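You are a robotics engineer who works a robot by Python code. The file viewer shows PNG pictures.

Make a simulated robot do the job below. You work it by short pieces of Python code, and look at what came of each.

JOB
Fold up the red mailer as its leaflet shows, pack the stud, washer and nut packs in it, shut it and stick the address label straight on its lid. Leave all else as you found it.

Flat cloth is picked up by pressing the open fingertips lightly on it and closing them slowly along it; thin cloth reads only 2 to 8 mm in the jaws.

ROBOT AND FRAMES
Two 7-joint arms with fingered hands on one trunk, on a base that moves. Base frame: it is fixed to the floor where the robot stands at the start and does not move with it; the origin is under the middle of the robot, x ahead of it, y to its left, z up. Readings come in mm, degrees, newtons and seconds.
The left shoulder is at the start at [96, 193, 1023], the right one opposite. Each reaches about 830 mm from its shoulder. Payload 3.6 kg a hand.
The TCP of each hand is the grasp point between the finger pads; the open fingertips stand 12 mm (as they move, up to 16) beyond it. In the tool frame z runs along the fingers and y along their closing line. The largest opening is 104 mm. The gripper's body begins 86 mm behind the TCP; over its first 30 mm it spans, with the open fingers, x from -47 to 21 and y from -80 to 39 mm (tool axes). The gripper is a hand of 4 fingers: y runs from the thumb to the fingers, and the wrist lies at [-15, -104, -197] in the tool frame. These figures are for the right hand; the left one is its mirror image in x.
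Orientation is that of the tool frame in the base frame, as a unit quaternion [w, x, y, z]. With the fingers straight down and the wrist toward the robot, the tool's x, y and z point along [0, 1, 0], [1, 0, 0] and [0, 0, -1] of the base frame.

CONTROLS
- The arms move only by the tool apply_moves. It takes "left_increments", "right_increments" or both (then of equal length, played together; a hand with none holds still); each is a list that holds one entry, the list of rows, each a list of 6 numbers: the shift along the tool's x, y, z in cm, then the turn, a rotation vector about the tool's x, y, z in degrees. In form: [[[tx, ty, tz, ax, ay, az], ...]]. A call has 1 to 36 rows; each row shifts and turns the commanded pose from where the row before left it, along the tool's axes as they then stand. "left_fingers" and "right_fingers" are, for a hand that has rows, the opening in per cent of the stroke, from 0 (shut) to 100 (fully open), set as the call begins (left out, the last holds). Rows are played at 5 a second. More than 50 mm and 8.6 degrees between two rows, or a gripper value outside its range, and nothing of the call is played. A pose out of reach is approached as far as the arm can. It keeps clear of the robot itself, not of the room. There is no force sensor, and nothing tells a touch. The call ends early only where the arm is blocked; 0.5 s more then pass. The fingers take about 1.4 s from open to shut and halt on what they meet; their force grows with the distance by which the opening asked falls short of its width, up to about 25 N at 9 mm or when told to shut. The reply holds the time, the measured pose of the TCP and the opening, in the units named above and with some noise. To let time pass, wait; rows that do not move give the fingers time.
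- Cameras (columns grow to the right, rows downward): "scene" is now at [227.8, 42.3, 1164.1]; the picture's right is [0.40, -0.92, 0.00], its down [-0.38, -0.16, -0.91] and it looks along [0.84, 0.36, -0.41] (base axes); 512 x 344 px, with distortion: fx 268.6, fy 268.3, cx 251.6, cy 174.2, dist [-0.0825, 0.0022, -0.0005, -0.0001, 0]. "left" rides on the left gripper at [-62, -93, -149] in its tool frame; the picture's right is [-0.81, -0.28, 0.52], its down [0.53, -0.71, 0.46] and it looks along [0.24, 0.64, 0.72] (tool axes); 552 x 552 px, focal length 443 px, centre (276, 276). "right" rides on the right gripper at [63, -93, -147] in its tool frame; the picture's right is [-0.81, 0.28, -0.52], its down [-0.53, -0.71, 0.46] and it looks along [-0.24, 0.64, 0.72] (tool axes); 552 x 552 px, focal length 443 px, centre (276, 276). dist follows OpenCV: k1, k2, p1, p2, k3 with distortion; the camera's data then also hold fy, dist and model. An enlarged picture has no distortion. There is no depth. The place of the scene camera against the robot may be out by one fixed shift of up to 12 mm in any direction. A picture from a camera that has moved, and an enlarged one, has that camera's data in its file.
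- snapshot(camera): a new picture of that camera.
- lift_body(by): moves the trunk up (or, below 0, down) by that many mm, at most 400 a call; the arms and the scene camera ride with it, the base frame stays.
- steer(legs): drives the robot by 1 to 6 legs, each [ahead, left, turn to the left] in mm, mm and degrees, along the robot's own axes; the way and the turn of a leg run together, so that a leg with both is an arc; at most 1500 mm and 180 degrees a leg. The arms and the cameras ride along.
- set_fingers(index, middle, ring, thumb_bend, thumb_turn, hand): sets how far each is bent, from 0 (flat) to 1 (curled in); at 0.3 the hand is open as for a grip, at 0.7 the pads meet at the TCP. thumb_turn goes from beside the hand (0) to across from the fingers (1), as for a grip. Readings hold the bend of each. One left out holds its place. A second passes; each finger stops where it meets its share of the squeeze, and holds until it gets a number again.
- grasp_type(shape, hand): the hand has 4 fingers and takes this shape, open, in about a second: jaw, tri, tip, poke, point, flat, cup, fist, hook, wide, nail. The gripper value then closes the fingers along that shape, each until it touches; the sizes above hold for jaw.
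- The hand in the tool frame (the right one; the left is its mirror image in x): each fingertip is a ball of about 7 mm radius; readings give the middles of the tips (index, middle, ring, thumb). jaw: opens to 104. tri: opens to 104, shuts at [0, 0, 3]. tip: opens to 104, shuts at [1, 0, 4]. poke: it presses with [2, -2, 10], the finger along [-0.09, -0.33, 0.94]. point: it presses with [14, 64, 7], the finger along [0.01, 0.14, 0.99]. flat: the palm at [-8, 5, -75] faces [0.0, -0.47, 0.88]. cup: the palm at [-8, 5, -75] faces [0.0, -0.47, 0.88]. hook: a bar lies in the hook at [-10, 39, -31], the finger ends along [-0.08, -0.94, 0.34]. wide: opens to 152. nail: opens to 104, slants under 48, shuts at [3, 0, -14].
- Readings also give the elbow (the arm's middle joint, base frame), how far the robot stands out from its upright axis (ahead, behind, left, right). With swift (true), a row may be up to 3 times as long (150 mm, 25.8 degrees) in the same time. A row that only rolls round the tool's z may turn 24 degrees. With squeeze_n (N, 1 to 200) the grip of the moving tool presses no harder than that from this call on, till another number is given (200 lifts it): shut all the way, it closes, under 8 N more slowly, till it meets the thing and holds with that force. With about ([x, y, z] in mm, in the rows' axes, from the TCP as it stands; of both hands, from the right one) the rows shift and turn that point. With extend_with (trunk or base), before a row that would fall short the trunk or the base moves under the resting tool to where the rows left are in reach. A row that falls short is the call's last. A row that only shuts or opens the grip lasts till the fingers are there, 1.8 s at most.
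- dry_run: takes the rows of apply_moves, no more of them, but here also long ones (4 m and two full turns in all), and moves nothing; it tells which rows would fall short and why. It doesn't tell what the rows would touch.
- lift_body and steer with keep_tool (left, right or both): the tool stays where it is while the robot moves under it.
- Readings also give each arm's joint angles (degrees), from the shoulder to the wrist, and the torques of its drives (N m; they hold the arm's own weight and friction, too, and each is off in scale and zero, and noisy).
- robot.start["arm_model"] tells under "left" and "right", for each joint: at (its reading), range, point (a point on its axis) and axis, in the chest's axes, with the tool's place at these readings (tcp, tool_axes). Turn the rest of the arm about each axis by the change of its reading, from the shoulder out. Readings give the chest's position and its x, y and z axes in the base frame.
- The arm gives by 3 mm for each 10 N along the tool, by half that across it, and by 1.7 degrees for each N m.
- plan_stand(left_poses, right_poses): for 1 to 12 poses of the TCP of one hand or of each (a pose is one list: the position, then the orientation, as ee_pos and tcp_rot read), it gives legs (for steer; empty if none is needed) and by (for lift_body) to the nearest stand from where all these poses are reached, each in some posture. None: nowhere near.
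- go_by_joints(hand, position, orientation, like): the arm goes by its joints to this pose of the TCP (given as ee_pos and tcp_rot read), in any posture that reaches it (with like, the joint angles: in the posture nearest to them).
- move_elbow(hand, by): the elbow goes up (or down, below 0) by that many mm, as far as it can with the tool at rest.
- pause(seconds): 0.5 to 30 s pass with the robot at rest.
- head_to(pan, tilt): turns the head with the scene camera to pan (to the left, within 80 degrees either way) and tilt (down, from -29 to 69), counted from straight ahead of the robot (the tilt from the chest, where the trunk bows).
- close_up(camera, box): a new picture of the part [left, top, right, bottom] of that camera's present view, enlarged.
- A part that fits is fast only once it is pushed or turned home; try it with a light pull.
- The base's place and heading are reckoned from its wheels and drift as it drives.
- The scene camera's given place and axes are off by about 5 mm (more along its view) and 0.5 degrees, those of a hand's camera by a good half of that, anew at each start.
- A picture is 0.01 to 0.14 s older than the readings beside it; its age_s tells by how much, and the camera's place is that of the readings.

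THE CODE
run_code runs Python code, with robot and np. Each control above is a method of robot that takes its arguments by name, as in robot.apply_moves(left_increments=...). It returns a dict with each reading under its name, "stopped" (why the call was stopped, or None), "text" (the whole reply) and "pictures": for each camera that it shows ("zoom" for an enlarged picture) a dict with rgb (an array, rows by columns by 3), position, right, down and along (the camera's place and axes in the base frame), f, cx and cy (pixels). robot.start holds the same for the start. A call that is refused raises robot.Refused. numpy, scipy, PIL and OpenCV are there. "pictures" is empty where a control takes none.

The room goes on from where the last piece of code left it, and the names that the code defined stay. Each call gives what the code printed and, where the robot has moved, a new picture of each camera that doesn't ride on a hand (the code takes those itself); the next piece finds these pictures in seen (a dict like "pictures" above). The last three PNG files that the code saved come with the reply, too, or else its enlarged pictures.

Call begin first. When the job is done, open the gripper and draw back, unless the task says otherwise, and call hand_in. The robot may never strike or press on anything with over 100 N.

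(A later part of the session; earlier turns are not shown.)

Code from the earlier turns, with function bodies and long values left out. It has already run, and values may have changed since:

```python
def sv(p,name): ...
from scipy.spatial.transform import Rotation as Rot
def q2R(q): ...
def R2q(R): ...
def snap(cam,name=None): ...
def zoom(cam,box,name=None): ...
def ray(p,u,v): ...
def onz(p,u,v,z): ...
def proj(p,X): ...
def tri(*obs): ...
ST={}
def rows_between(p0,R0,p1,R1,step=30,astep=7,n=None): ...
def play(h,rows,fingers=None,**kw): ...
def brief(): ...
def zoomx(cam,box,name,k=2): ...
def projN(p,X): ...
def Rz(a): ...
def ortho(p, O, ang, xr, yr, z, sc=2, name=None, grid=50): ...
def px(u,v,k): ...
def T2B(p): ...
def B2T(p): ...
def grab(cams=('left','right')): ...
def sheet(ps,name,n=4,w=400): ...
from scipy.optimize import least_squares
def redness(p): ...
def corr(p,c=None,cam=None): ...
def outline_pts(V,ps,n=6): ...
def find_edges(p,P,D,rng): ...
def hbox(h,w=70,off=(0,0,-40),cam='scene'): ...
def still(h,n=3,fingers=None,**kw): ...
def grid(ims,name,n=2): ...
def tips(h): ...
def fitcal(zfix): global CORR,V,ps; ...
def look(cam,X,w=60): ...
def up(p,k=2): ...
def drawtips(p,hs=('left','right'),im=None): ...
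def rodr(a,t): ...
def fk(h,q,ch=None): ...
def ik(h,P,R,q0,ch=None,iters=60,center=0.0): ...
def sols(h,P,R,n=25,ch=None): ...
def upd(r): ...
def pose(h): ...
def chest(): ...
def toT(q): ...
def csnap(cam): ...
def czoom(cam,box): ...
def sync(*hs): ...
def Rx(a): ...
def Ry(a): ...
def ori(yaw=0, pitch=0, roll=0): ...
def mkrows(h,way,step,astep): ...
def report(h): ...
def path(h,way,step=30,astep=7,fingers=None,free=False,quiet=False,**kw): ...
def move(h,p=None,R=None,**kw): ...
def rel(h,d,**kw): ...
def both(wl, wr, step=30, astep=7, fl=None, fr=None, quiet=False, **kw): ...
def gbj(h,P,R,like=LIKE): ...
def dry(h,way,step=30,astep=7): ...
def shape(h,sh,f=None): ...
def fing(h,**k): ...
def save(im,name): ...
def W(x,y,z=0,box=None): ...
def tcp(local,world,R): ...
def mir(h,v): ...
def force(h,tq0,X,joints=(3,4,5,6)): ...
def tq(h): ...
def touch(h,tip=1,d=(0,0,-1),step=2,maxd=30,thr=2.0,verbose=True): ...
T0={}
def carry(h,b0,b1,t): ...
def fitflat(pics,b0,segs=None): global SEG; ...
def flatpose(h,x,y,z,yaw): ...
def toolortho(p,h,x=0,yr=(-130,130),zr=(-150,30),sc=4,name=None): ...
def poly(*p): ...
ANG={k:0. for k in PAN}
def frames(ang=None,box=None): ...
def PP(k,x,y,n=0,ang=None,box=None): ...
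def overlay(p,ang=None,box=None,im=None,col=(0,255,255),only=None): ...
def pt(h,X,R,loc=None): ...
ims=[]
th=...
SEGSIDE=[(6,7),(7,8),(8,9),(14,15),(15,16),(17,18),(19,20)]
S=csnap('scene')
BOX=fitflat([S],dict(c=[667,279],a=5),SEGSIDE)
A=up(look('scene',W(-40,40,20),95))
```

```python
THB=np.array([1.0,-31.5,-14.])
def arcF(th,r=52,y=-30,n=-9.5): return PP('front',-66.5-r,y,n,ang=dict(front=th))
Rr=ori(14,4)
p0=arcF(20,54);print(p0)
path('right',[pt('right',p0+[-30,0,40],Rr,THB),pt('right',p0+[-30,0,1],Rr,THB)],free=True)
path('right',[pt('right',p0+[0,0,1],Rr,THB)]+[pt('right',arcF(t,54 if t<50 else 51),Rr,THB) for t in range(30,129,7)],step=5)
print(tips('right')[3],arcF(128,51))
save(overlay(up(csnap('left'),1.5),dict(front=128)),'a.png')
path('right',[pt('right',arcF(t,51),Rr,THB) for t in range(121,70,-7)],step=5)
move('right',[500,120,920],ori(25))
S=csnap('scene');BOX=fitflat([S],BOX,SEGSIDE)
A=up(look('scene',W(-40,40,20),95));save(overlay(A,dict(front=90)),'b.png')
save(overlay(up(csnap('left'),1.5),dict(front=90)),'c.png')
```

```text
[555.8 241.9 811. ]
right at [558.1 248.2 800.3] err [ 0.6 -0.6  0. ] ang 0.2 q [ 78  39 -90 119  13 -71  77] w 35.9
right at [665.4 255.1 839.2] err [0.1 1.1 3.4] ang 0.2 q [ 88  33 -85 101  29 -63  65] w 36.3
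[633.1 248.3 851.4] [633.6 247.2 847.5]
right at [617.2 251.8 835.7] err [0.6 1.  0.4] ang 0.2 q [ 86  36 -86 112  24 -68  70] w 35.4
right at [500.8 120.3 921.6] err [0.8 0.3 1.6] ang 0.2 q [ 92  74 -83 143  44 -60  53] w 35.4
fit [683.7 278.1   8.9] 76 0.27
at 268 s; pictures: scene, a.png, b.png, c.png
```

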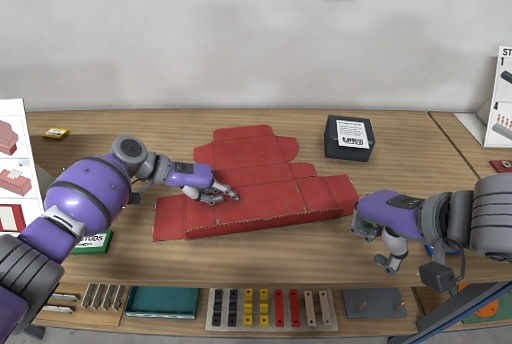

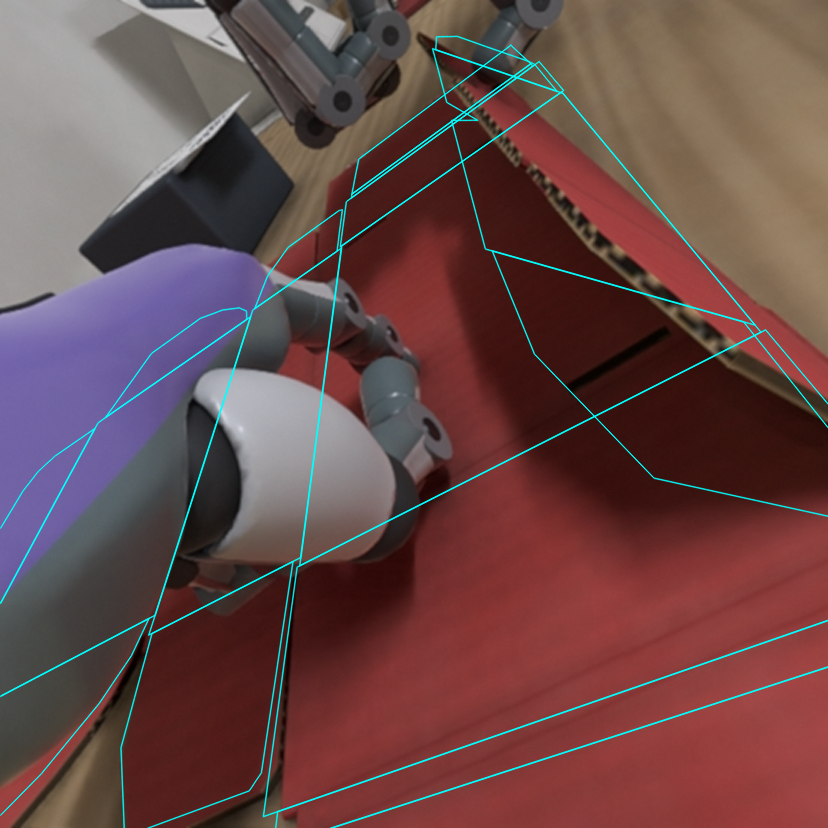

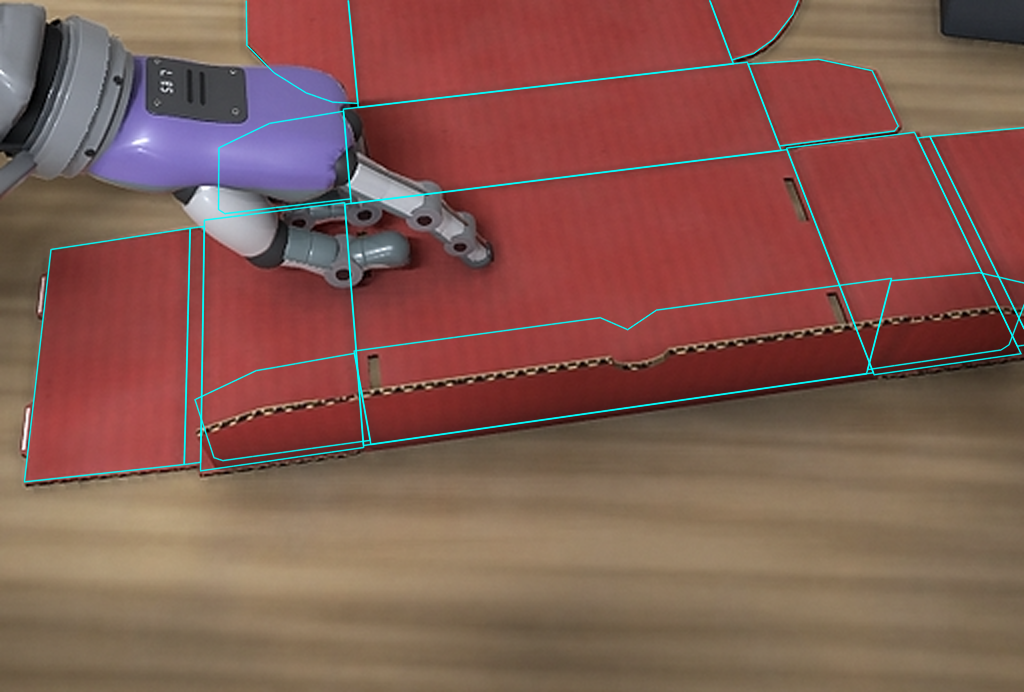

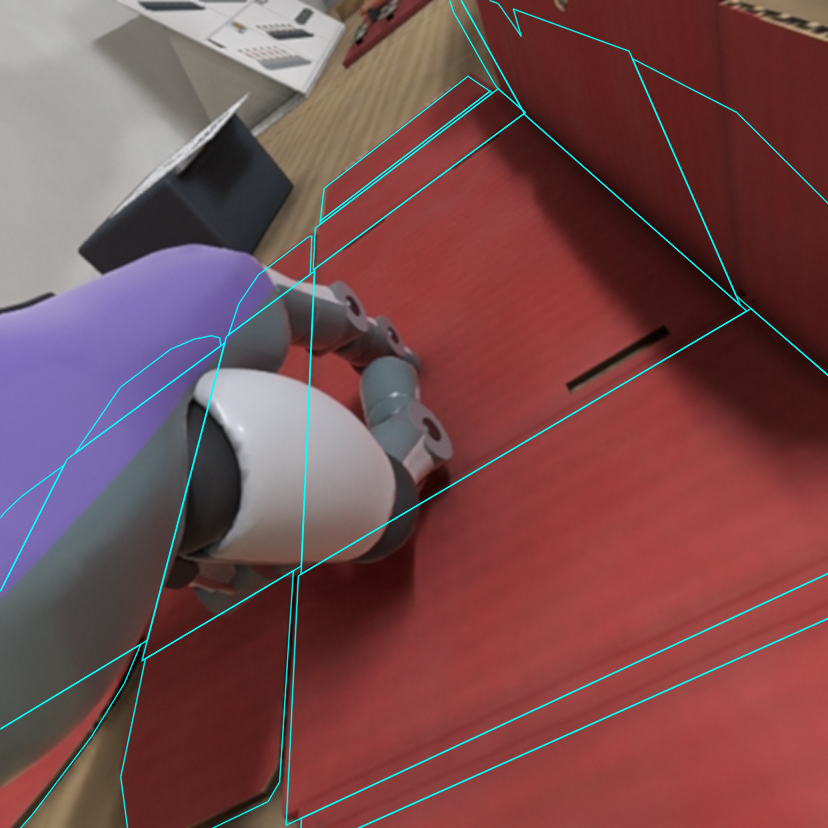

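```python
def fitpts(obs,free,apply=True):
    global BOX
    def un(x):
        a={};b=dict(c=np.array(BOX['c'],float),a=BOX['a']);i=0
        for f in free:
            if f=='box': b=dict(c=x[i:i+2].copy(),a=x[i+2]);i+=3
            else: a[f]=x[i];i+=1
        return a,b
    x0=np.concatenate([[*BOX['c'],BOX['a']] if f=='box' else [ANG[f]] for f in free]).astype(float)
    def res(x):
        a,b=un(x);return np.r_[np.concatenate([proj(p,PP(k,xx,yy,ang=a,box=b))-[u,v] for p,k,xx,yy,u,v in obs]),(x-x0)*0.01]
    o=least_squares(res,x0);a,b=un(o.x)
    print({k:round(v,1) for k,v in a.items()},b['c'],round(b['a'],1),'res',np.linalg.norm(o.fun[:2*len(obs)].reshape(-1,2),axis=1))
    if apply: ANG.update(a);BOX=b
ANG['front']=75
fitpts([(A,'front',-131,105,357,396),(A,'front',-131,-105,887,320)],['front'])
def arcF(th,r=51,y=-15,n=-9.5): return PP('front',-66.5-r,y,n,ang=dict(front=th))
Rr=ori(14,0)
p0=arcF(66)
path('right',[pt('right',p0+[-30,0,30],Rr,THB),pt('right',p0,Rr,THB)],free=True)
path('right',[pt('right',arcF(t,51 if t<100 else 49),Rr,THB) for t in range(73,130,7)],step=5)
print(tips('right')[3],arcF(129,49))
S=csnap('scene');BOX=fitflat([S],BOX,SEGSIDE)
Lp=up(csnap('left'),1.5);save(overlay(Lp,dict(front=128)),'a.png')
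```

```text
{'front': np.float64(74.1)} [683.7 278.1] 8.9 res [ 2.7 18.1]
right at [623.2 257.  832. ] err [1.1 1.9 1.8] ang 0.2 q [ 87  34 -86 107  30 -69  67] w 35.3
right at [673.4 264.2 833.6] err [-0.9  1.   2. ] ang 0.2 q [ 90  29 -85  95  34 -63  61] w 36.3
[641.7 257.  847.6] [643.5 256.6 845.6]
fit [685.8 278.3   9.8] 57 0.27
at 274 s; pictures: scene, a.png
```

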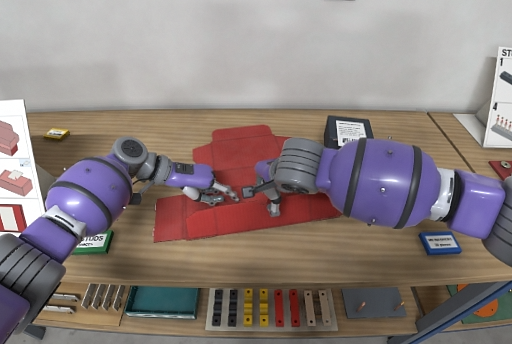

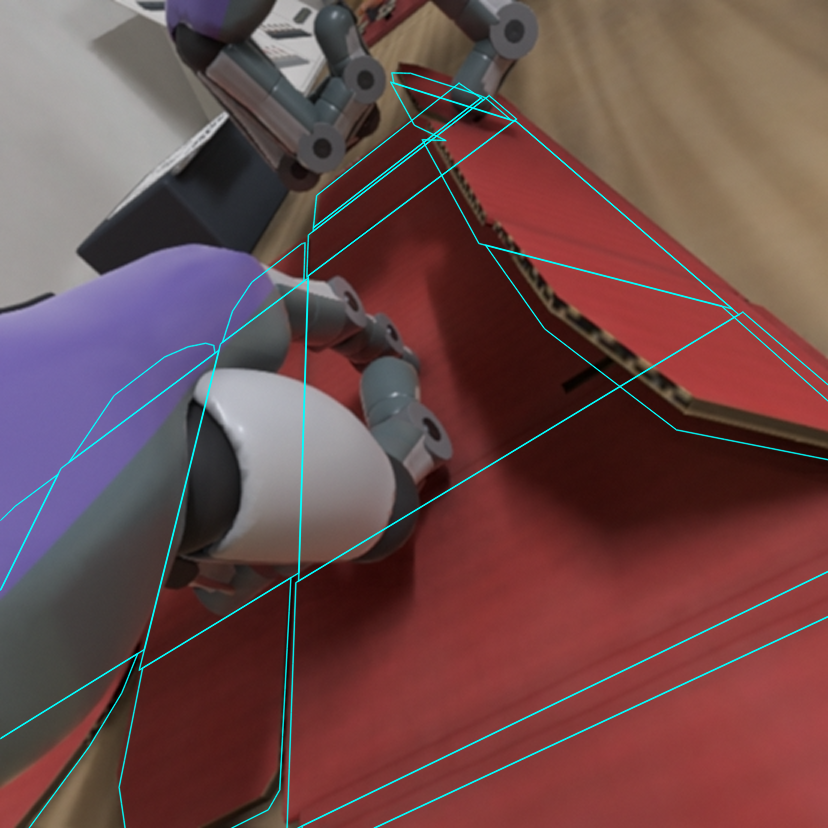

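```python
path('right',[pt('right',arcF(135,49),Rr,THB)],step=3)
Lp=up(csnap('left'),1.5)
path('right',[pt('right',arcF(t,51),Rr,THB) for t in range(128,70,-7)],step=6)
move('right',[520,100,930],ori(30))
TK=5.0  # model plane = inner face
S=csnap('scene');BOX=fitflat([S],BOX,SEGSIDE)
A=up(look('scene',W(-40,0,20),95));save(overlay(A,dict(front=90)),'b.png')
save(overlay(Lp,dict(front=128)),'a.png')
```

```text
right at [680.3 262.9 830.2] err [-0.8 -0.6  1.3] ang 0.3 q [ 90  28 -85  93  35 -62  60] w 36.2
right at [628.7 254.6 832.8] err [-0.5  0.  -0.3] ang 0.3 q [ 88  34 -86 106  30 -68  67] w 35.3
right at [518.4 100.8 928.7] err [-1.6  0.8 -1.3] ang 0.5 q [ 94  77 -82 137  55 -53  39] w 35.3
fit [686.6 277.8  10.3] 80 0.29
at 281 s; pictures: scene, b.png, a.png
```

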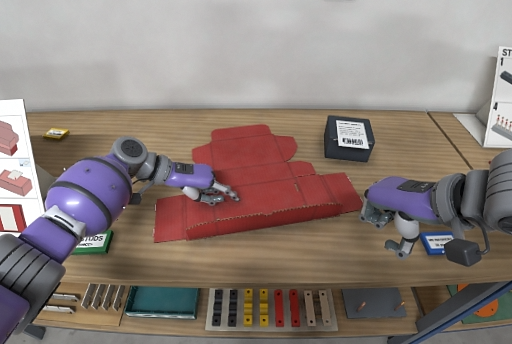

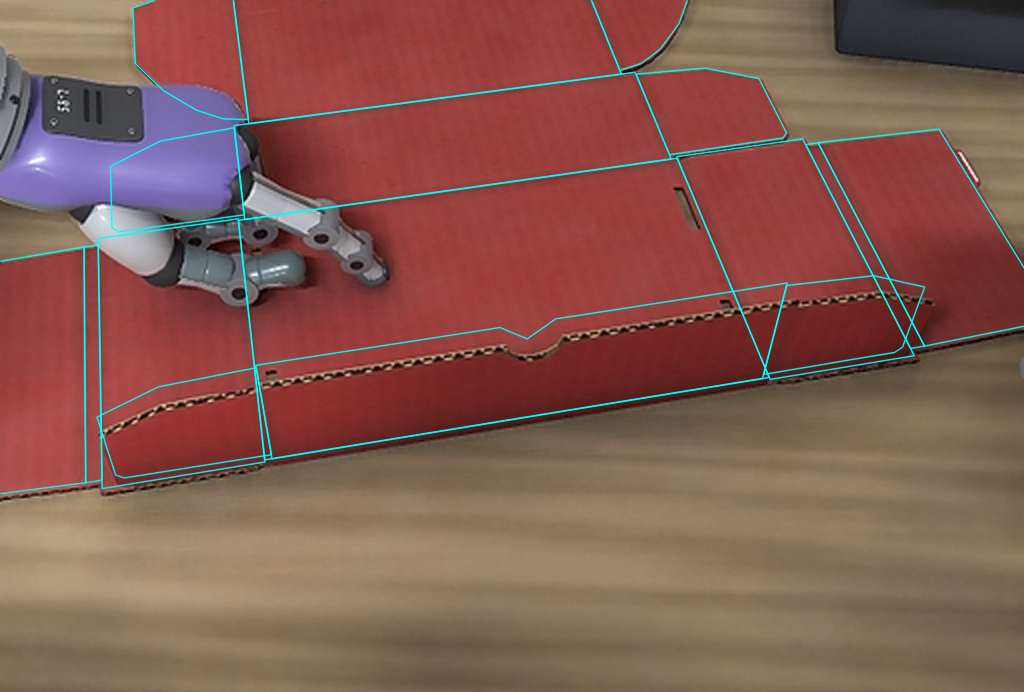

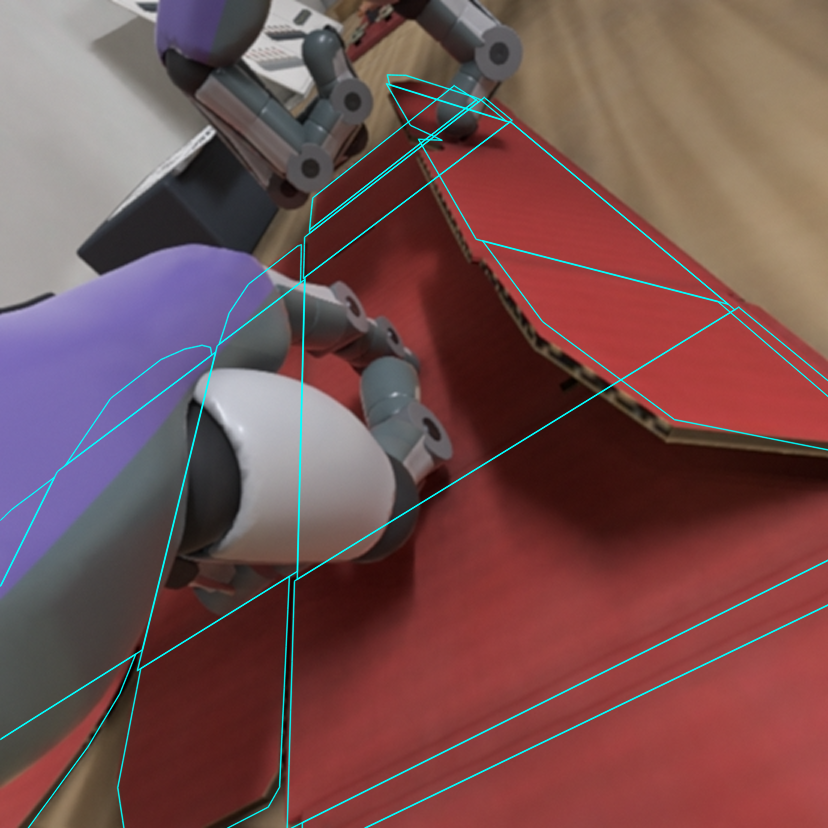

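```python
TK=2.5
fitpts([(A,'front',-131,11,506,347),(A,'front',-131,-11,561,340)],['front'])
Rr=ori(14,0)
p0=arcF(76)
path('right',[pt('right',p0+[-30,0,30],Rr,THB),pt('right',p0,Rr,THB)],free=True)
path('right',[pt('right',arcF(t,51 if t<100 else 49),Rr,THB) for t in list(range(83,140,7))+[141]],step=5)
Lp=up(csnap('left'),1.5)
path('right',[pt('right',arcF(t,51),Rr,THB) for t in range(134,72,-7)],step=6)
move('right',[520,100,930],ori(30))
S=csnap('scene');BOX=fitflat([S],BOX,SEGSIDE)
A=up(look('scene',W(-40,0,20),95));save(overlay(A,dict(front=90)),'b.png')
save(overlay(Lp,dict(front=136)),'a.png')
```

```text
{'front': np.float64(82.2)} [686.6 277.8] 10.3 res [2.  0.8]
right at [633.2 251.7 833.8] err [-0.3 -2.3 -0.6] ang 0.2 q [ 89  34 -86 106  32 -67  66] w 35.2
right at [683.7 263.7 827.4] err [-2.5  0.1  1.9] ang 0.3 q [ 91  28 -86  91  36 -61  60] w 36.4
right at [635.3 253.5 833.4] err [ 0.2 -0.7 -1.8] ang 0.3 q [ 89  34 -86 105  32 -67  67] w 35.2
right at [519.8  98.3 931. ] err [-0.2 -1.7  1. ] ang 0.7 q [ 95  78 -83 137  55 -52  38] w 35.2
fit [689.  278.4  11.1] 81 0.25
at 294 s; pictures: scene, b.png, a.png
```

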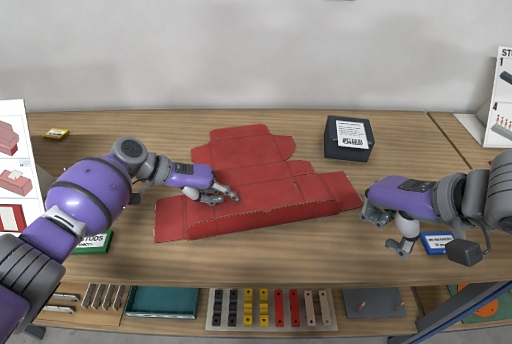

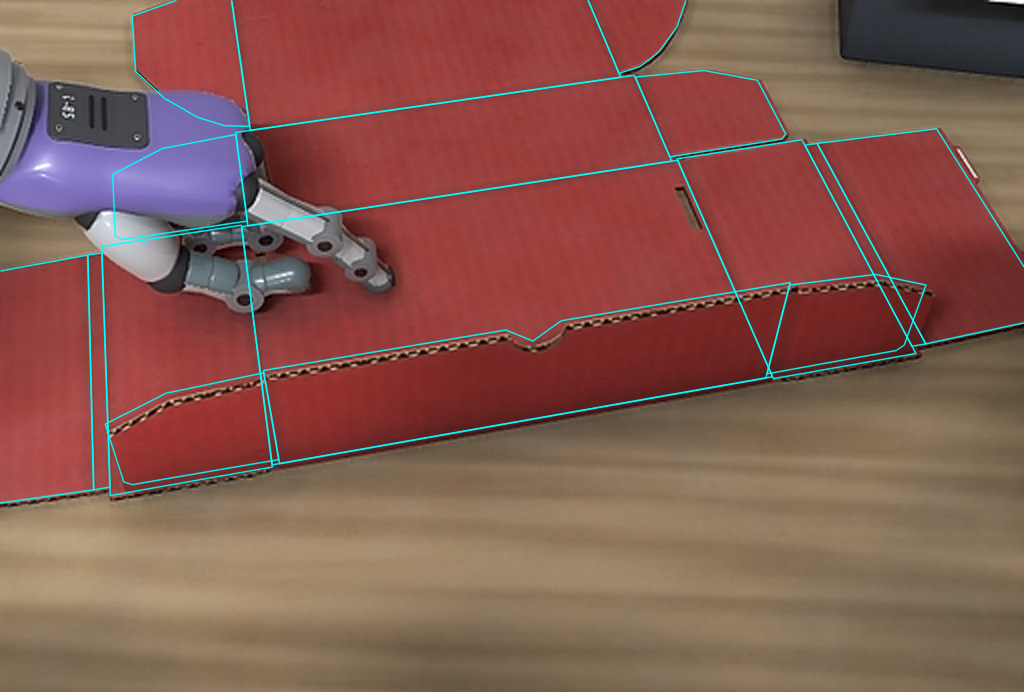

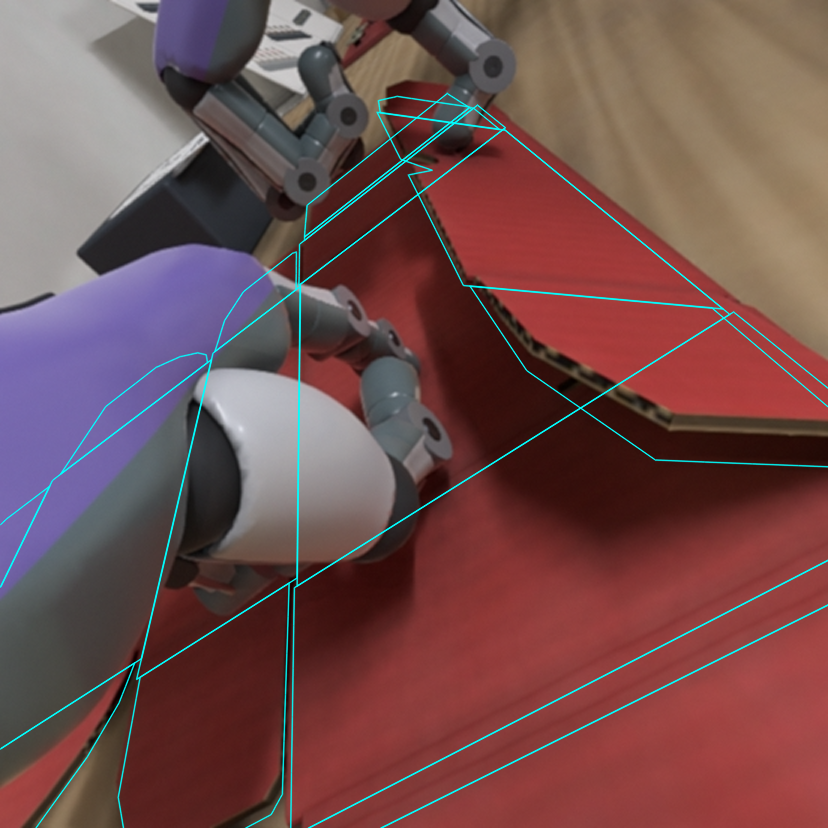

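```python
fitpts([(A,'front',-131,11,510,337),(A,'front',-131,-11,566,329)],['front'])
rel('left',[0,0,40]);move('left',[600,520,960],ori(-50),free=True)
a1=up(look('scene',PP('front',-131,0),30))
upd(robot.pause(seconds=20))
a2=up(look('scene',PP('front',-131,0),30))
grid([overlay(a1),overlay(a2)],'a.png')
print(BOX)
```

```text
{'front': np.float64(86.3)} [689.  278.4] 11.1 res [2.3 2.5]
left at [696.7 391.4 826. ] err [-3.  -0.6 -0.2] ang 0.4 q [ 72  26 -41  60  94 -69 -73] w 96.1
left at [597.8 520.7 959.7] err [-2.2  0.7 -0.3] ang 0.3 q [ 65  61 -33 111  81 -71 -14] w 96.1
{'c': array([689. , 278.4]), 'a': np.float64(11.14646398746928)}
at 317 s; pictures: scene
```

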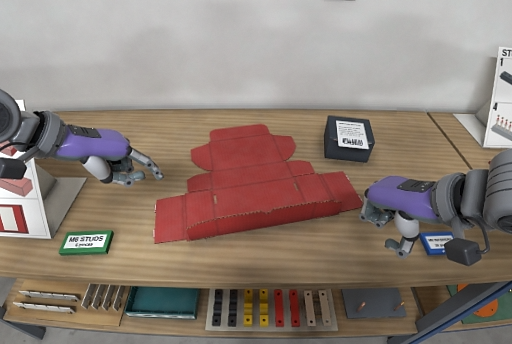

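View /workdir/runs/start0/a.png

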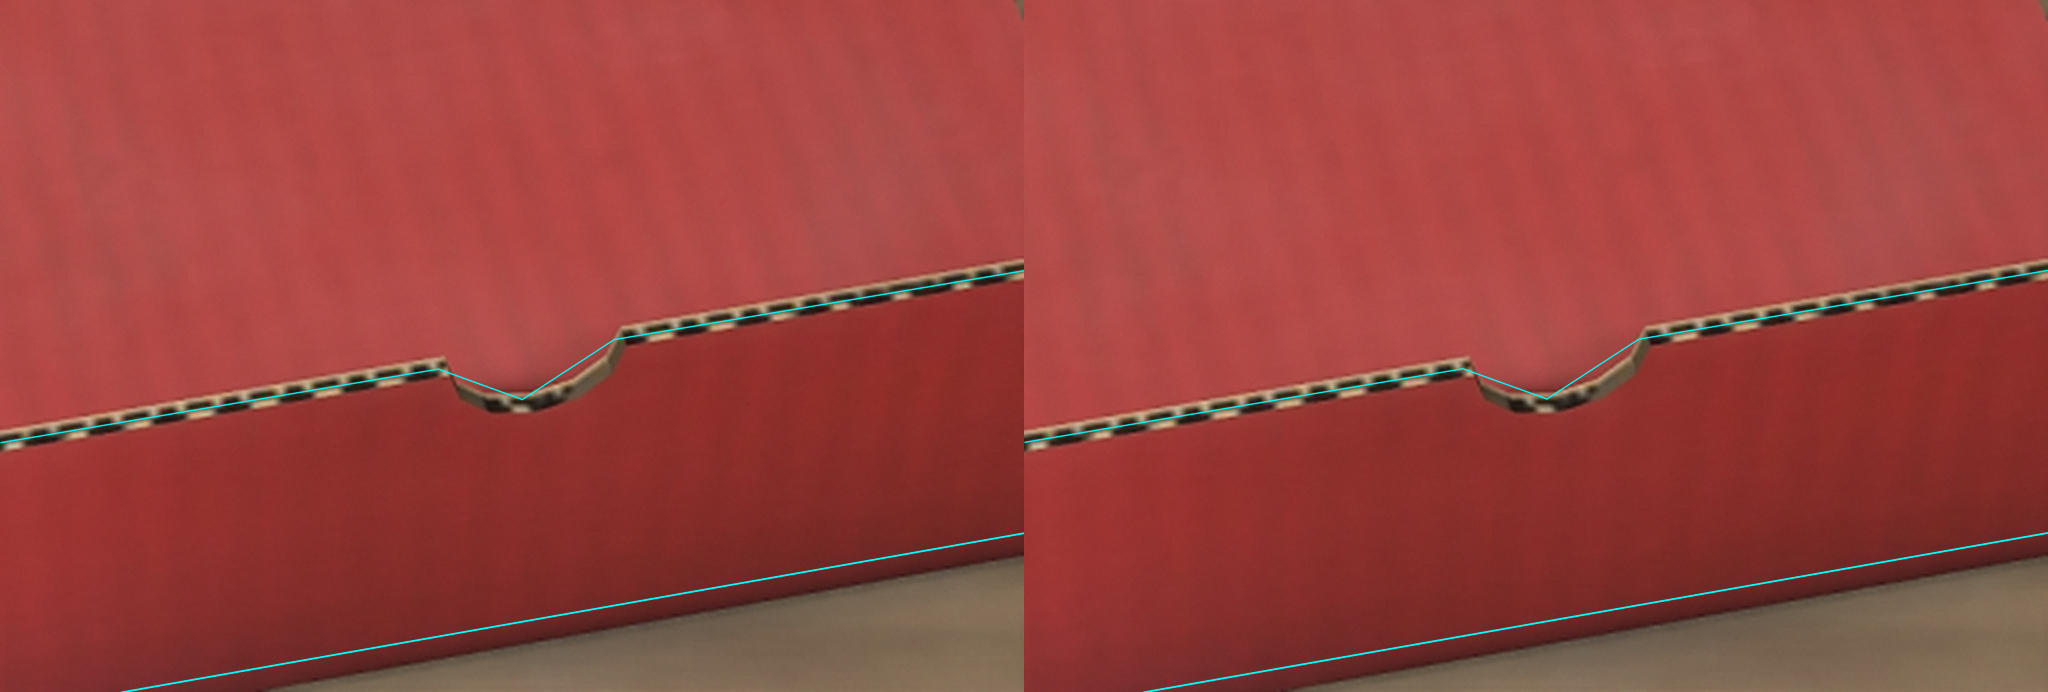

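```python
S=csnap('scene');print('table edge',[onz(S,*uv,800) for uv in((20,262),(140,276),(260,281),(480,281))])
upd(robot.steer(legs=[[-70,0,0]]));sync();print(B2T([*ST['robot x, y, heading'][:2],0]),ST['robot x, y, heading'])
upd(robot.head_to(pan=0,tilt=47))
S=csnap('scene');BOX=fitflat([S],BOX,SEGSIDE)
shape('right','tri',40)
G=PP('front',-66.5-40,-35);Rr=ori(BOX['a'])
path('right',[(G+[0,0,70],Rr),(G,Rr)],free=True,step=20)
save(overlay(up(csnap('right'),1.5)),'a.png')
```

```text
table edge [array([528.4, 792.4, 800. ]), array([508. , 516.5, 800. ]), array([499.3, 280.9, 800. ]), array([ 479.9, -162.1,  800. ])]
[ 45.  295.3   0. ] [-30.4, 297.2, 14.6]
fit [687.9 278.7  11.1] 84 0.23
right at [628.8 229.9 842. ] err [ 1.9 -1.1  0.8] ang 0.2 q [ 92  32 -84  92  38 -61  59] w 41.8
at 325 s; pictures: scene, a.png
```

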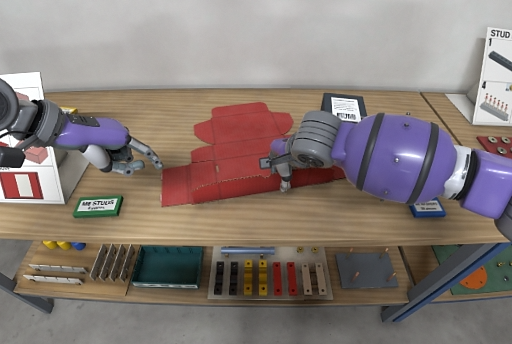

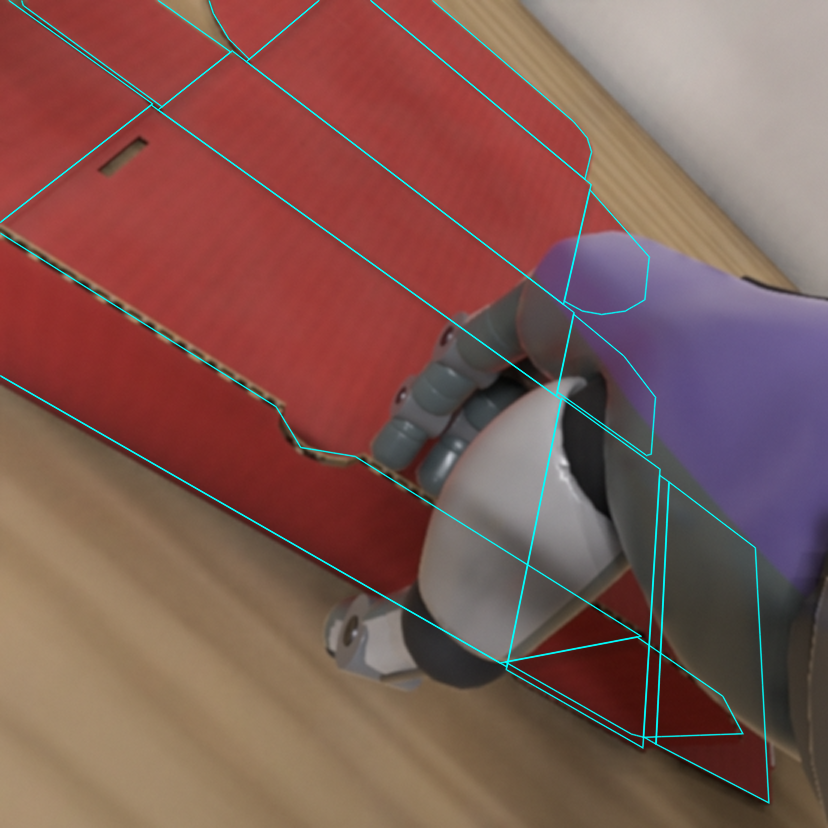

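```python
Z=look('scene',[490,400,800],80);ortho(Z,(0,0),0,(440,560),(250,550),800,sc=3,name='a.png',grid=10)
still('right',3,0,squeeze_n=14);print(ST['right_fingertips'],ST['right_grip_width'])
B3=dict(c=np.array([565.,215.]),a=85.)
way=[carry('right',BOX,B3,t) for t in np.linspace(0,1,9)[1:]]
dry('right',way)
path('right',way[:4],step=8,astep=2.5)
b=dict(c=(BOX['c']+B3['c'])/2,a=(BOX['a']+85)/2);BOX=fitflat([csnap('scene')],b,SEGSIDE)
```

```text
[[10.2, 2.0, 4.5], [-9.1, 3.3, 2.8], [-25.1, -5.5, -64.0], [-0.3, -10.3, 3.1]] 0.0
every row is in reach
right fingertips at the last pose, as now bent (base frame): [[530.0, 288.0, 838.0], [548.0, 293.0, 839.0], [566.0, 287.0, 907.0], [542.0, 278.0, 839.0]]
right at [607.9 172.5 842.6] err [0.8 0.3 1.1] ang 0.5 q [ 96  44 -89  90  76 -40  -2] w 0.0
fit [629.  242.   46.3] 64 0.3
at 332 s; pictures: scene, a.png
```

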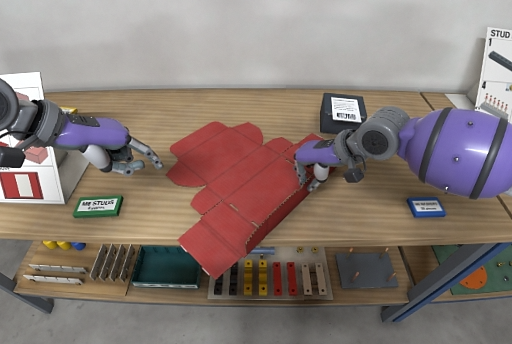

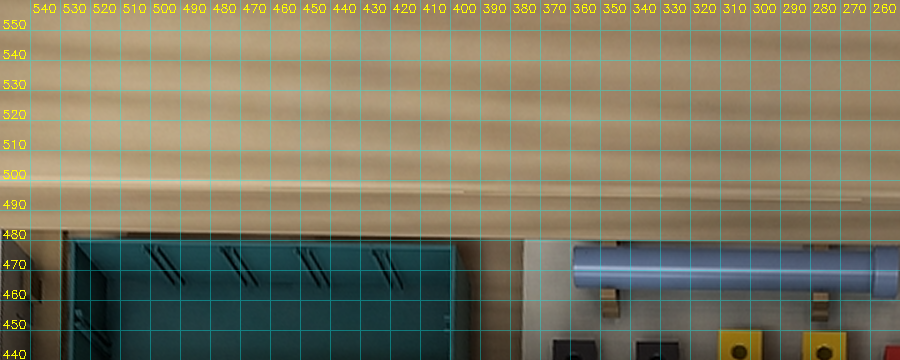

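```python
B3=dict(c=np.array([553.,215.]),a=87.)
way=[carry('right',BOX,B3,t) for t in np.linspace(0,1,6)[1:]]
path('right',way,step=8,astep=2.5)
still('right',3,40)
rel('right',[0,0,70],step=15)
BOX=fitflat([csnap('scene')],B3,SEGSIDE)
A=up(look('scene',W(70,0,0),150));save(overlay(A),'a.png')
```

```text
right at [581.8 147.6 842.3] err [-0.2 -0.2  0.8] ang 0.3 q [ 94  41 -82  74 110 -61 -68] w 0.0
right at [582.5 147.6 911.1] err [ 0.5 -0.3 -0.4] ang 0.4 q [100  44 -81  80 111 -66 -62] w 41.4
fit [546.  210.2  91. ] 48 0.22
at 340 s; pictures: scene, a.png
```

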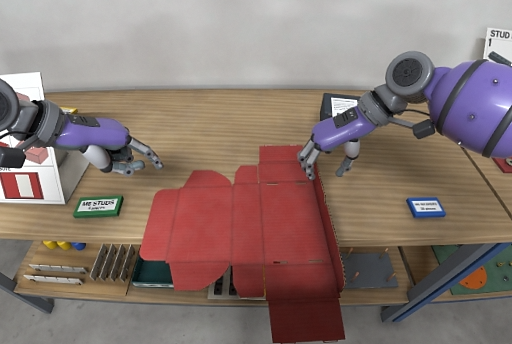

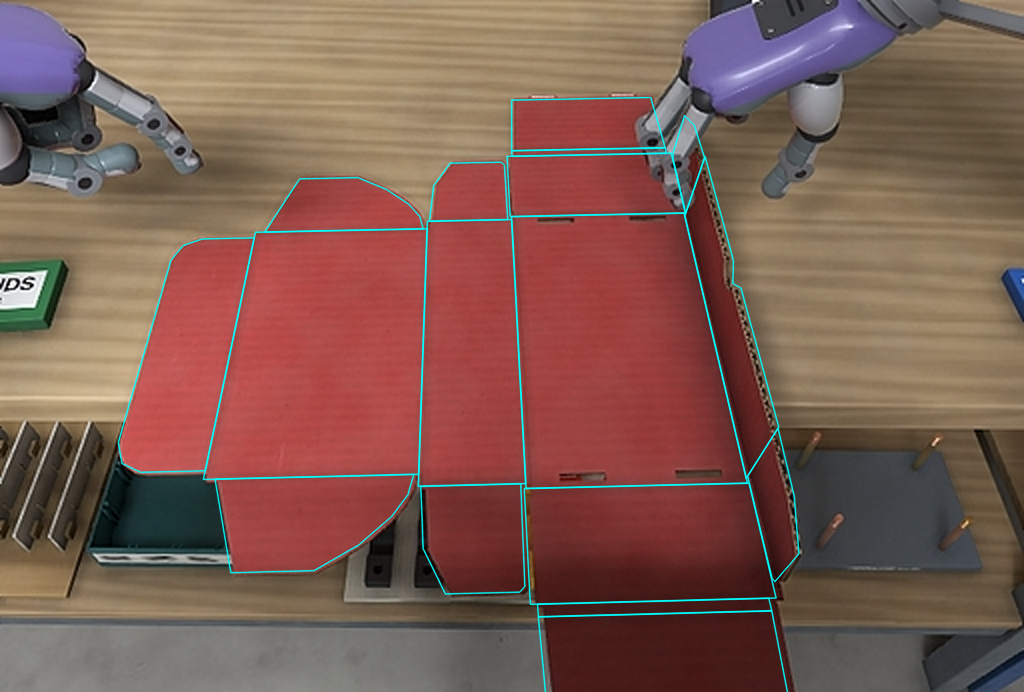

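```python
move('right',[560,140,950],ori(25),free=True)
shape('right','point');still('right',2,squeeze_n=200);print(ST['right_fingertips'])
Rr=ori(25,0)
path('right',[pt('right',W(15,-5,110),Rr),pt('right',W(15,-5,17),Rr)],free=True,step=20)
T0['right']=touch('right',tip=0,thr=9)
fing('left',index=0.0);still('left',1);print(ST['left_fingertips'])
TPS=np.array(ST['left_fingertips'][0])
Rl=ori(-10,25)
wl=[pt('left',[400,450,930],ori(-20,15),TPS),pt('left',[360,400,800],Rl,TPS),pt('left',[370,374,758],Rl,TPS),pt('left',[466,374,758],Rl,TPS)]
dry('left',wl)
q=ST['left_joint angles']
for P,R in wl: q,e,a,el=ik('left',P,R,q);print(q.round(0),round(e,1),el)
```

```text
right at [562.  139.3 949.8] err [ 2.  -0.7 -0.2] ang 0.3 q [105  58 -86 116  60 -58  41] w 41.4
[[13.8, 63.0, -0.4], [-10.1, -7.2, -57.1], [-25.2, -10.3, -62.8], [16.7, 31.1, -27.5]]
right at [499.  186.  817.9] err [-0.1 -0.1  0. ] ang 0.1 q [ 89  52 -94 120  30 -54  61] w 0.3
2 tip [548.9 224.8 815.8] F [-0.2 -0.3  0.3] defl [0. 0. 0.]
4 tip [549.7 224.9 811.8] F [ 0.3  0.2 -0.3] defl [0. 0. 0.]
6 tip [549.3 222.8 810.3] F [ 0.  -0.1 -0.1] defl [0. 0. 0.]
8 tip [548.3 223.6 809.3] F [-0.2 -0.2  0.5] defl [0. 0. 0.]
10 tip [548.9 224.7 808.5] F [ 1.5  0.7 -0.2] defl [0. 0. 0.]
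12 tip [549.3 224.3 809.1] F [ 0.  -0.5  3.5] defl [0. 0. 0.]
14 tip [549.7 224.5 809. ] F [-0.9 -0.9  5.9] defl [0. 0. 0.]
16 tip [550.1 225.  808.6] F [-1.7 -1.7  8.2] defl [0. 0. 0.]
18 tip [549.9 224.3 808.1] F [-2.3 -2.3 11.1] defl [-0.9 -0.7  0.5]
[[-12.3, 95.7, -25.3], [9.2, -6.9, -58.2], [25.7, -10.2, -63.2], [-17.7, 31.1, -27.2]]
left hand would fall short: row 1, 2, 3 (row 1: joint 4 at its end (1 is at the shoulder); short by 90.0 mm and 14.0 degrees; another posture of the arm reaches the last pose; with extend_with the robot looks for a place from which the rows are in reach)
left fingertips at the last pose, as now bent (base frame): [[358.0, 479.0, 758.0], [250.0, 492.0, 745.0], [244.0, 507.0, 748.0], [299.0, 468.0, 733.0]]
[ 37.  99. -74. 143. -32. -48.  96.] 124.8 [ 111.2  797.2 1215.1]
[ 27.  57. -89. 127. -65. -71. 104.] 0.0 [110.4 730.5 999.3]
[ 28.  49. -89. 116. -64. -70. 105.] 0.0 [115.2 699.9 966. ]
[ 38.  47. -83. 112. -51. -61. 102.] 0.0 [159.  692.9 965.3]
at 354 s; pictures: scene
```

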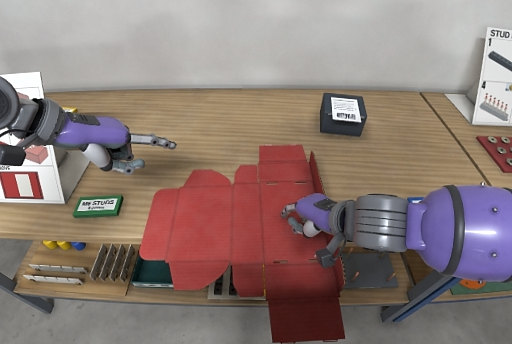

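```python
def arcB(th,r=90,y=70,n=-8.5): return PP('back',66.5+r,y,n,ang=dict(back=th))
def ikpath(h,way,q=None,show=True):
    q=ST[h+'_joint angles'] if q is None else q
    for P,R in way:
        q,e,a,el=ik(h,np.array(P,float),R,q)
        if show: print(q.round(0),round(e,1),round(a,1),el)
    return q
wl=[pt('left',[560,600,890],ori(-35,10),TPS),pt('left',[440,610,840],ori(-30,20),TPS),pt('left',[440,590,745],ori(-20,25),TPS),pt('left',[455,374,745],Rl,TPS)]
w2=[pt('left',arcB(t,95,y),ori(yw,pi),TPS) for t,y,yw,pi in((0,80,-10,25),(15,75,-10,25),(30,70,-12,22),(50,65,-15,18),(70,60,-15,12),(90,60,-15,6),(105,60,-15,0))]
ikpath('left',wl+w2);dry('left',wl+w2)
```

```text
[ 23.  84. -24. 102. 114. -25. -47.] 0.0 0.0 [ 132.   793.9 1149.5]
[ 138.  113. -146.  110.  163.  -15. -113.] 88.7 10.8 [  18.   778.5 1130.6]
[ 166.  146. -146.  103.  102.  -29.  -83.] 185.7 18.9 [-33.4 672.8 985.9]
[ 141.  146. -146.  143.  -81.  -82.   36.] 638.2 114.2 [-107.7  672.9 1064.2]
[ 169.  146. -146.  143. -163.   40. -171.] 389.5 28.7 [-24.3 672.8 980.1]
[ 169.  146. -146.  143. -163.   45. -170.] 370.6 27.6 [-23.3 672.8 979.4]
[ 169.  146. -146.  143. -163.   50. -164.] 351.9 27.3 [-23.8 672.8 979.8]
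[ 168.  146. -146.  143. -163.   58. -157.] 344.8 31.9 [-26.6 672.8 981.4]
[ 168.  146. -146.  143. -163.   71. -145.] 364.9 42.1 [-25.3 672.8 980.7]
[ 168.  146. -146.  143. -163.   84. -134.] 400.9 56.4 [-25.3 672.8 980.7]
[ 127.   15. -131.  137. -148.   75.  -55.] 0.0 0.0 [ 411.6  545.1 1234.4]
left hand would fall short: row 4 (row 4: the arm would meet the robot's body; short by 28.0 mm and 1.0 degrees; another posture of the arm reaches the last pose; with extend_with the robot looks for a place from which the rows are in reach)
left fingertips at the last pose, as now bent (base frame): [[406.0, 373.0, 895.0], [303.0, 395.0, 928.0], [300.0, 411.0, 933.0], [341.0, 368.0, 897.0]]
at 354 s; pictures: scene
```

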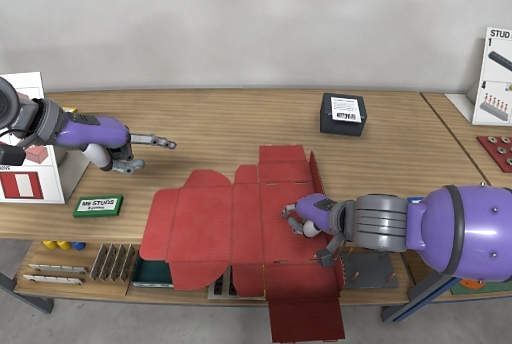

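```python
Rl=ori(-25,22)
wl=[pt('left',[560,600,890],ori(-25,10),TPS),pt('left',[450,610,840],ori(-25,20),TPS),pt('left',[450,590,742],Rl,TPS),pt('left',[466,372,742],Rl,TPS)]
w2=[pt('left',arcB(t,95,y),ori(yw,pi),TPS) for t,y,yw,pi in((0,77,-25,22),(15,72,-25,22),(30,65,-25,20),(50,60,-25,16),(70,55,-25,12),(90,55,-25,6),(105,55,-25,0))]
dry('left',wl+w2)
def ikpath(h,way,q=None,show=True):
    q=np.array(ST[h+'_joint angles'] if q is None else q);p0,R0=fk(h,q)[:2]
    for P,R in way:
        P=np.array(P,float);rv=Rot.from_matrix(R0.T@R).as_rotvec()
        for t in np.linspace(0,1,9)[1:]: q,e,a,el=ik(h,p0+(P-p0)*t,R0@Rot.from_rotvec(rv*t).as_matrix(),q,iters=15,center=0.05)
        p0,R0=P,R
        if show: print(q.round(0),round(e,1),round(a,1),el)
    return q
ikpath('left',wl+w2)
```

```text
every row is in reach
left fingertips at the last pose, as now bent (base frame): [[411.0, 374.0, 895.0], [313.0, 414.0, 929.0], [313.0, 430.0, 934.0], [346.0, 380.0, 898.0]]
[ 26.  90. -34. 111.  78. -12.  -2.] 0.0 0.0 [ 131.8  796.6 1177. ]
[  83.   94. -119.  111.   76.   24.  -11.] 0.0 0.0 [ 100.6  797.7 1181.2]
[ 32.  75. -73.  93.  73.  32. -13.] 0.0 0.0 [ 126.2  779.1 1088.1]
[ 30.  52. -68. 109. 130.  34. -86.] 0.0 0.0 [134.2 715.6 983.5]
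[ 38.  59. -76. 121. 138.  41. -90.] 0.0 0.0 [ 154.8  736.9 1014. ]
[ 44.  61. -80. 125. 143.  44. -91.] 0.0 0.0 [ 167.   744.3 1028.7]
[ 53.  62. -85. 131. 152.  48. -96.] 0.0 0.0 [ 186.8  747.6 1042.9]
[  68.   61.  -94.  137.  163.   57. -100.] 9.9 3.1 [ 225.8  742.2 1060.4]
[  93.   53. -113.  141.  163.   68.  -92.] 50.0 14.2 [ 296.2  716.1 1099.8]
[  66.   46.  -76.  143.  163.   84. -117.] 114.2 29.7 [ 266.   689.7 1017.9]
[  25.    2.  -29.  139.  163.   99. -171.] 54.3 17.0 [125.4 482.3 880.7]
at 354 s; pictures: scene
```

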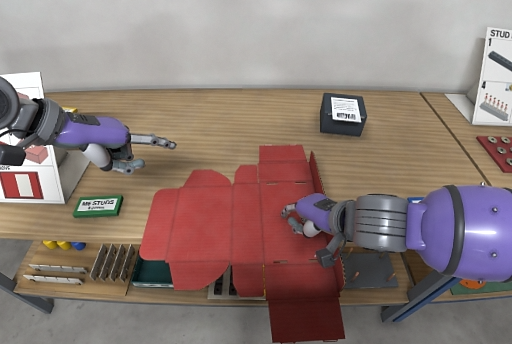

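```python
wl=[pt('left',[560,570,900],ori(0,0),TPS),pt('left',[465,585,850],ori(5,5),TPS),pt('left',[460,585,735],ori(5,15),TPS),pt('left',[466,450,735],ori(-8,22),TPS),pt('left',[466,372,742],Rl,TPS)]
ikpath('left',wl+w2);dry('left',wl+w2)
```

```text
[ 40.  79. -36. 131.  36. -58.  59.] 0.0 0.0 [ 148.9  787.8 1126.5]
[ 17.  90. -44. 140.  -6. -54.  97.] 0.0 0.0 [ 124.6  796.5 1168.3]
[  1.  61. -36. 114. -40. -42. 101.] 0.0 0.0 [  59.3  748.4 1031.2]
[  1.  39. -32. 110. -50. -30.  82.] 0.0 0.0 [ 22.9 671.1 956.1]
[  9.  42. -38. 109. -35. -21.  64.] 0.0 0.0 [ 58.7 678.5 952.1]
[  9.  46. -37. 121. -24. -28.  56.] 0.0 0.0 [ 61.4 698.8 969.3]
[  9.  48. -36. 125. -19. -31.  52.] 0.0 0.0 [ 65.4 705.  974.6]
[ 13.  49. -37. 131. -10. -39.  47.] 0.0 0.0 [ 81.2 709.7 977. ]
[ 20.  47. -39. 137.  -1. -53.  40.] 0.0 0.0 [106.  701.8 967.7]
[ 28.  41. -41. 140.   5. -68.  36.] 0.0 0.0 [137.5 674.7 946.2]
[ 39.  34. -47. 140.   9. -84.  37.] 0.0 0.0 [187.3 640.2 933.6]
[ 53.  31. -57. 137.  16. -93.  45.] 0.0 0.0 [247.5 623.3 950.2]
every row is in reach
left fingertips at the last pose, as now bent (base frame): [[411.0, 374.0, 895.0], [313.0, 414.0, 928.0], [313.0, 430.0, 933.0], [346.0, 380.0, 897.0]]
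at 354 s; pictures: scene
```

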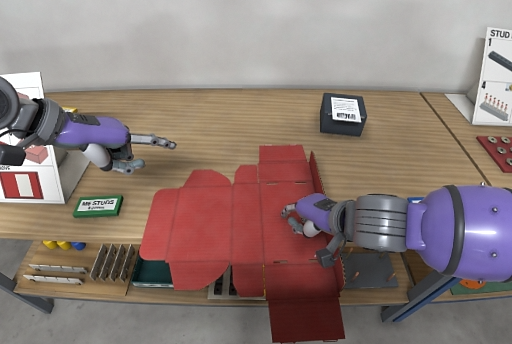

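```python
path('left',wl[:3],step=20,astep=5,free=True)
print(tips('left')[0]);save(csnap('left'),'a.png')
path('left',wl[3:],step=15,astep=4,free=True)
print(tips('left')[0]);save(overlay(up(csnap('left'),1.5)),'b.png')
```

```text
left at [373.9 589.7 686.4] err [ 0.5 -0.1  0.6] ang 0.6 q [  5  63 -41 114 -40 -44 104] w 49.8
[460.8 584.8 735. ]
left at [399.5 417.5 680.8] err [ 0.1  0.8 -1.9] ang 0.5 q [ 20  49 -55 109 -47 -29  84] w 49.8
[466.1 372.3 739.8]
at 363 s; pictures: scene, a.png, b.png
```

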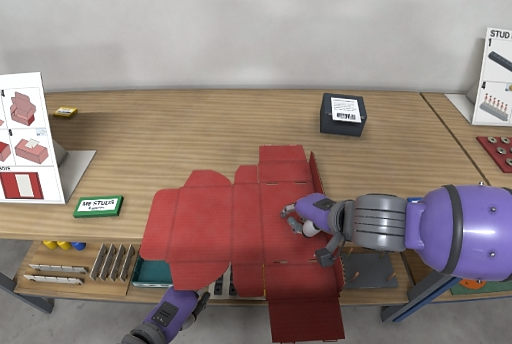

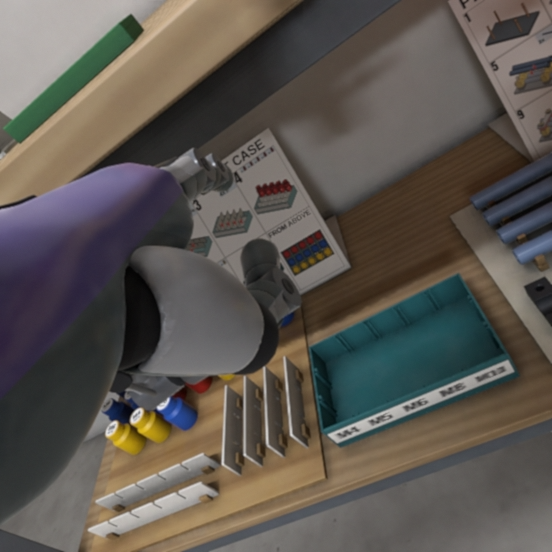

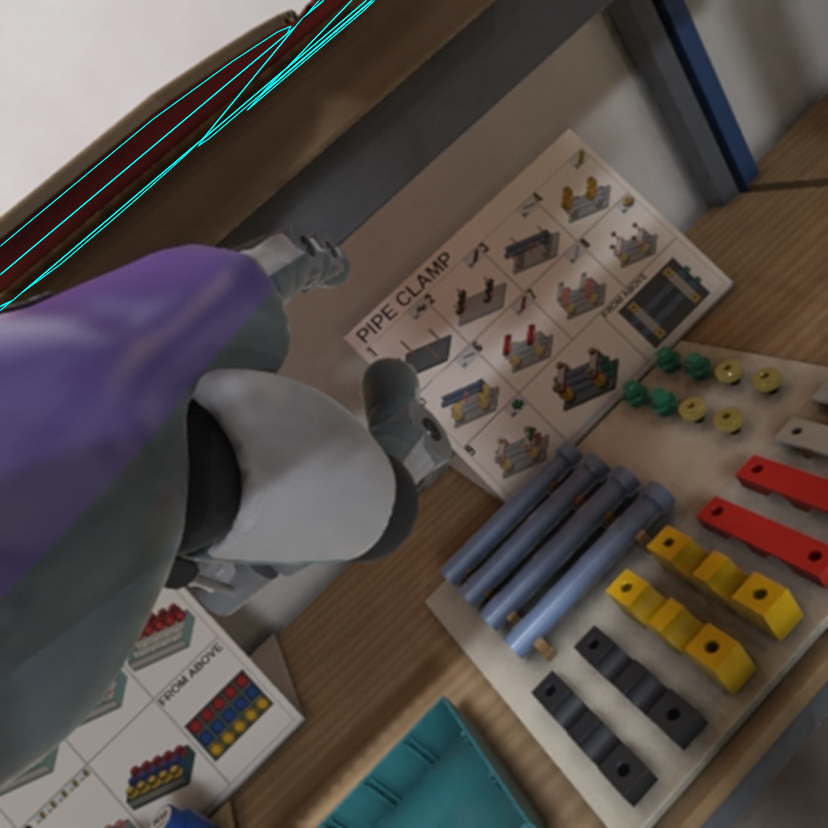

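```python
w2=[pt('left',arcB(t,92,y),ori(yw,pi),TPS) for t,y,yw,pi in((0,78,-25,28),(8,76,-25,28),(15,72,-25,27),(30,65,-25,24),(45,60,-25,20))]
dry('left',w2)
path('left',w2,step=7,astep=3)
print(tips('left')[0],force('right',T0['right'],tips('right')[0]))
A=up(look('scene',W(90,0,60),150));save(overlay(A,dict(back=45)),'a.png')
```

```text
every row is in reach
left fingertips at the last pose, as now bent (base frame): [[381.0, 457.0, 861.0], [279.0, 497.0, 857.0], [277.0, 514.0, 861.0], [320.0, 462.0, 841.0]]
left at [414.9 392.7 804.3] err [-0.3  0.4  0.5] ang 0.3 q [ 34  57 -61 133 -18 -48  66] w 46.6
[481.9 348.5 854.9] [2.7 0.5 9.5]
at 367 s; pictures: scene, a.png
```

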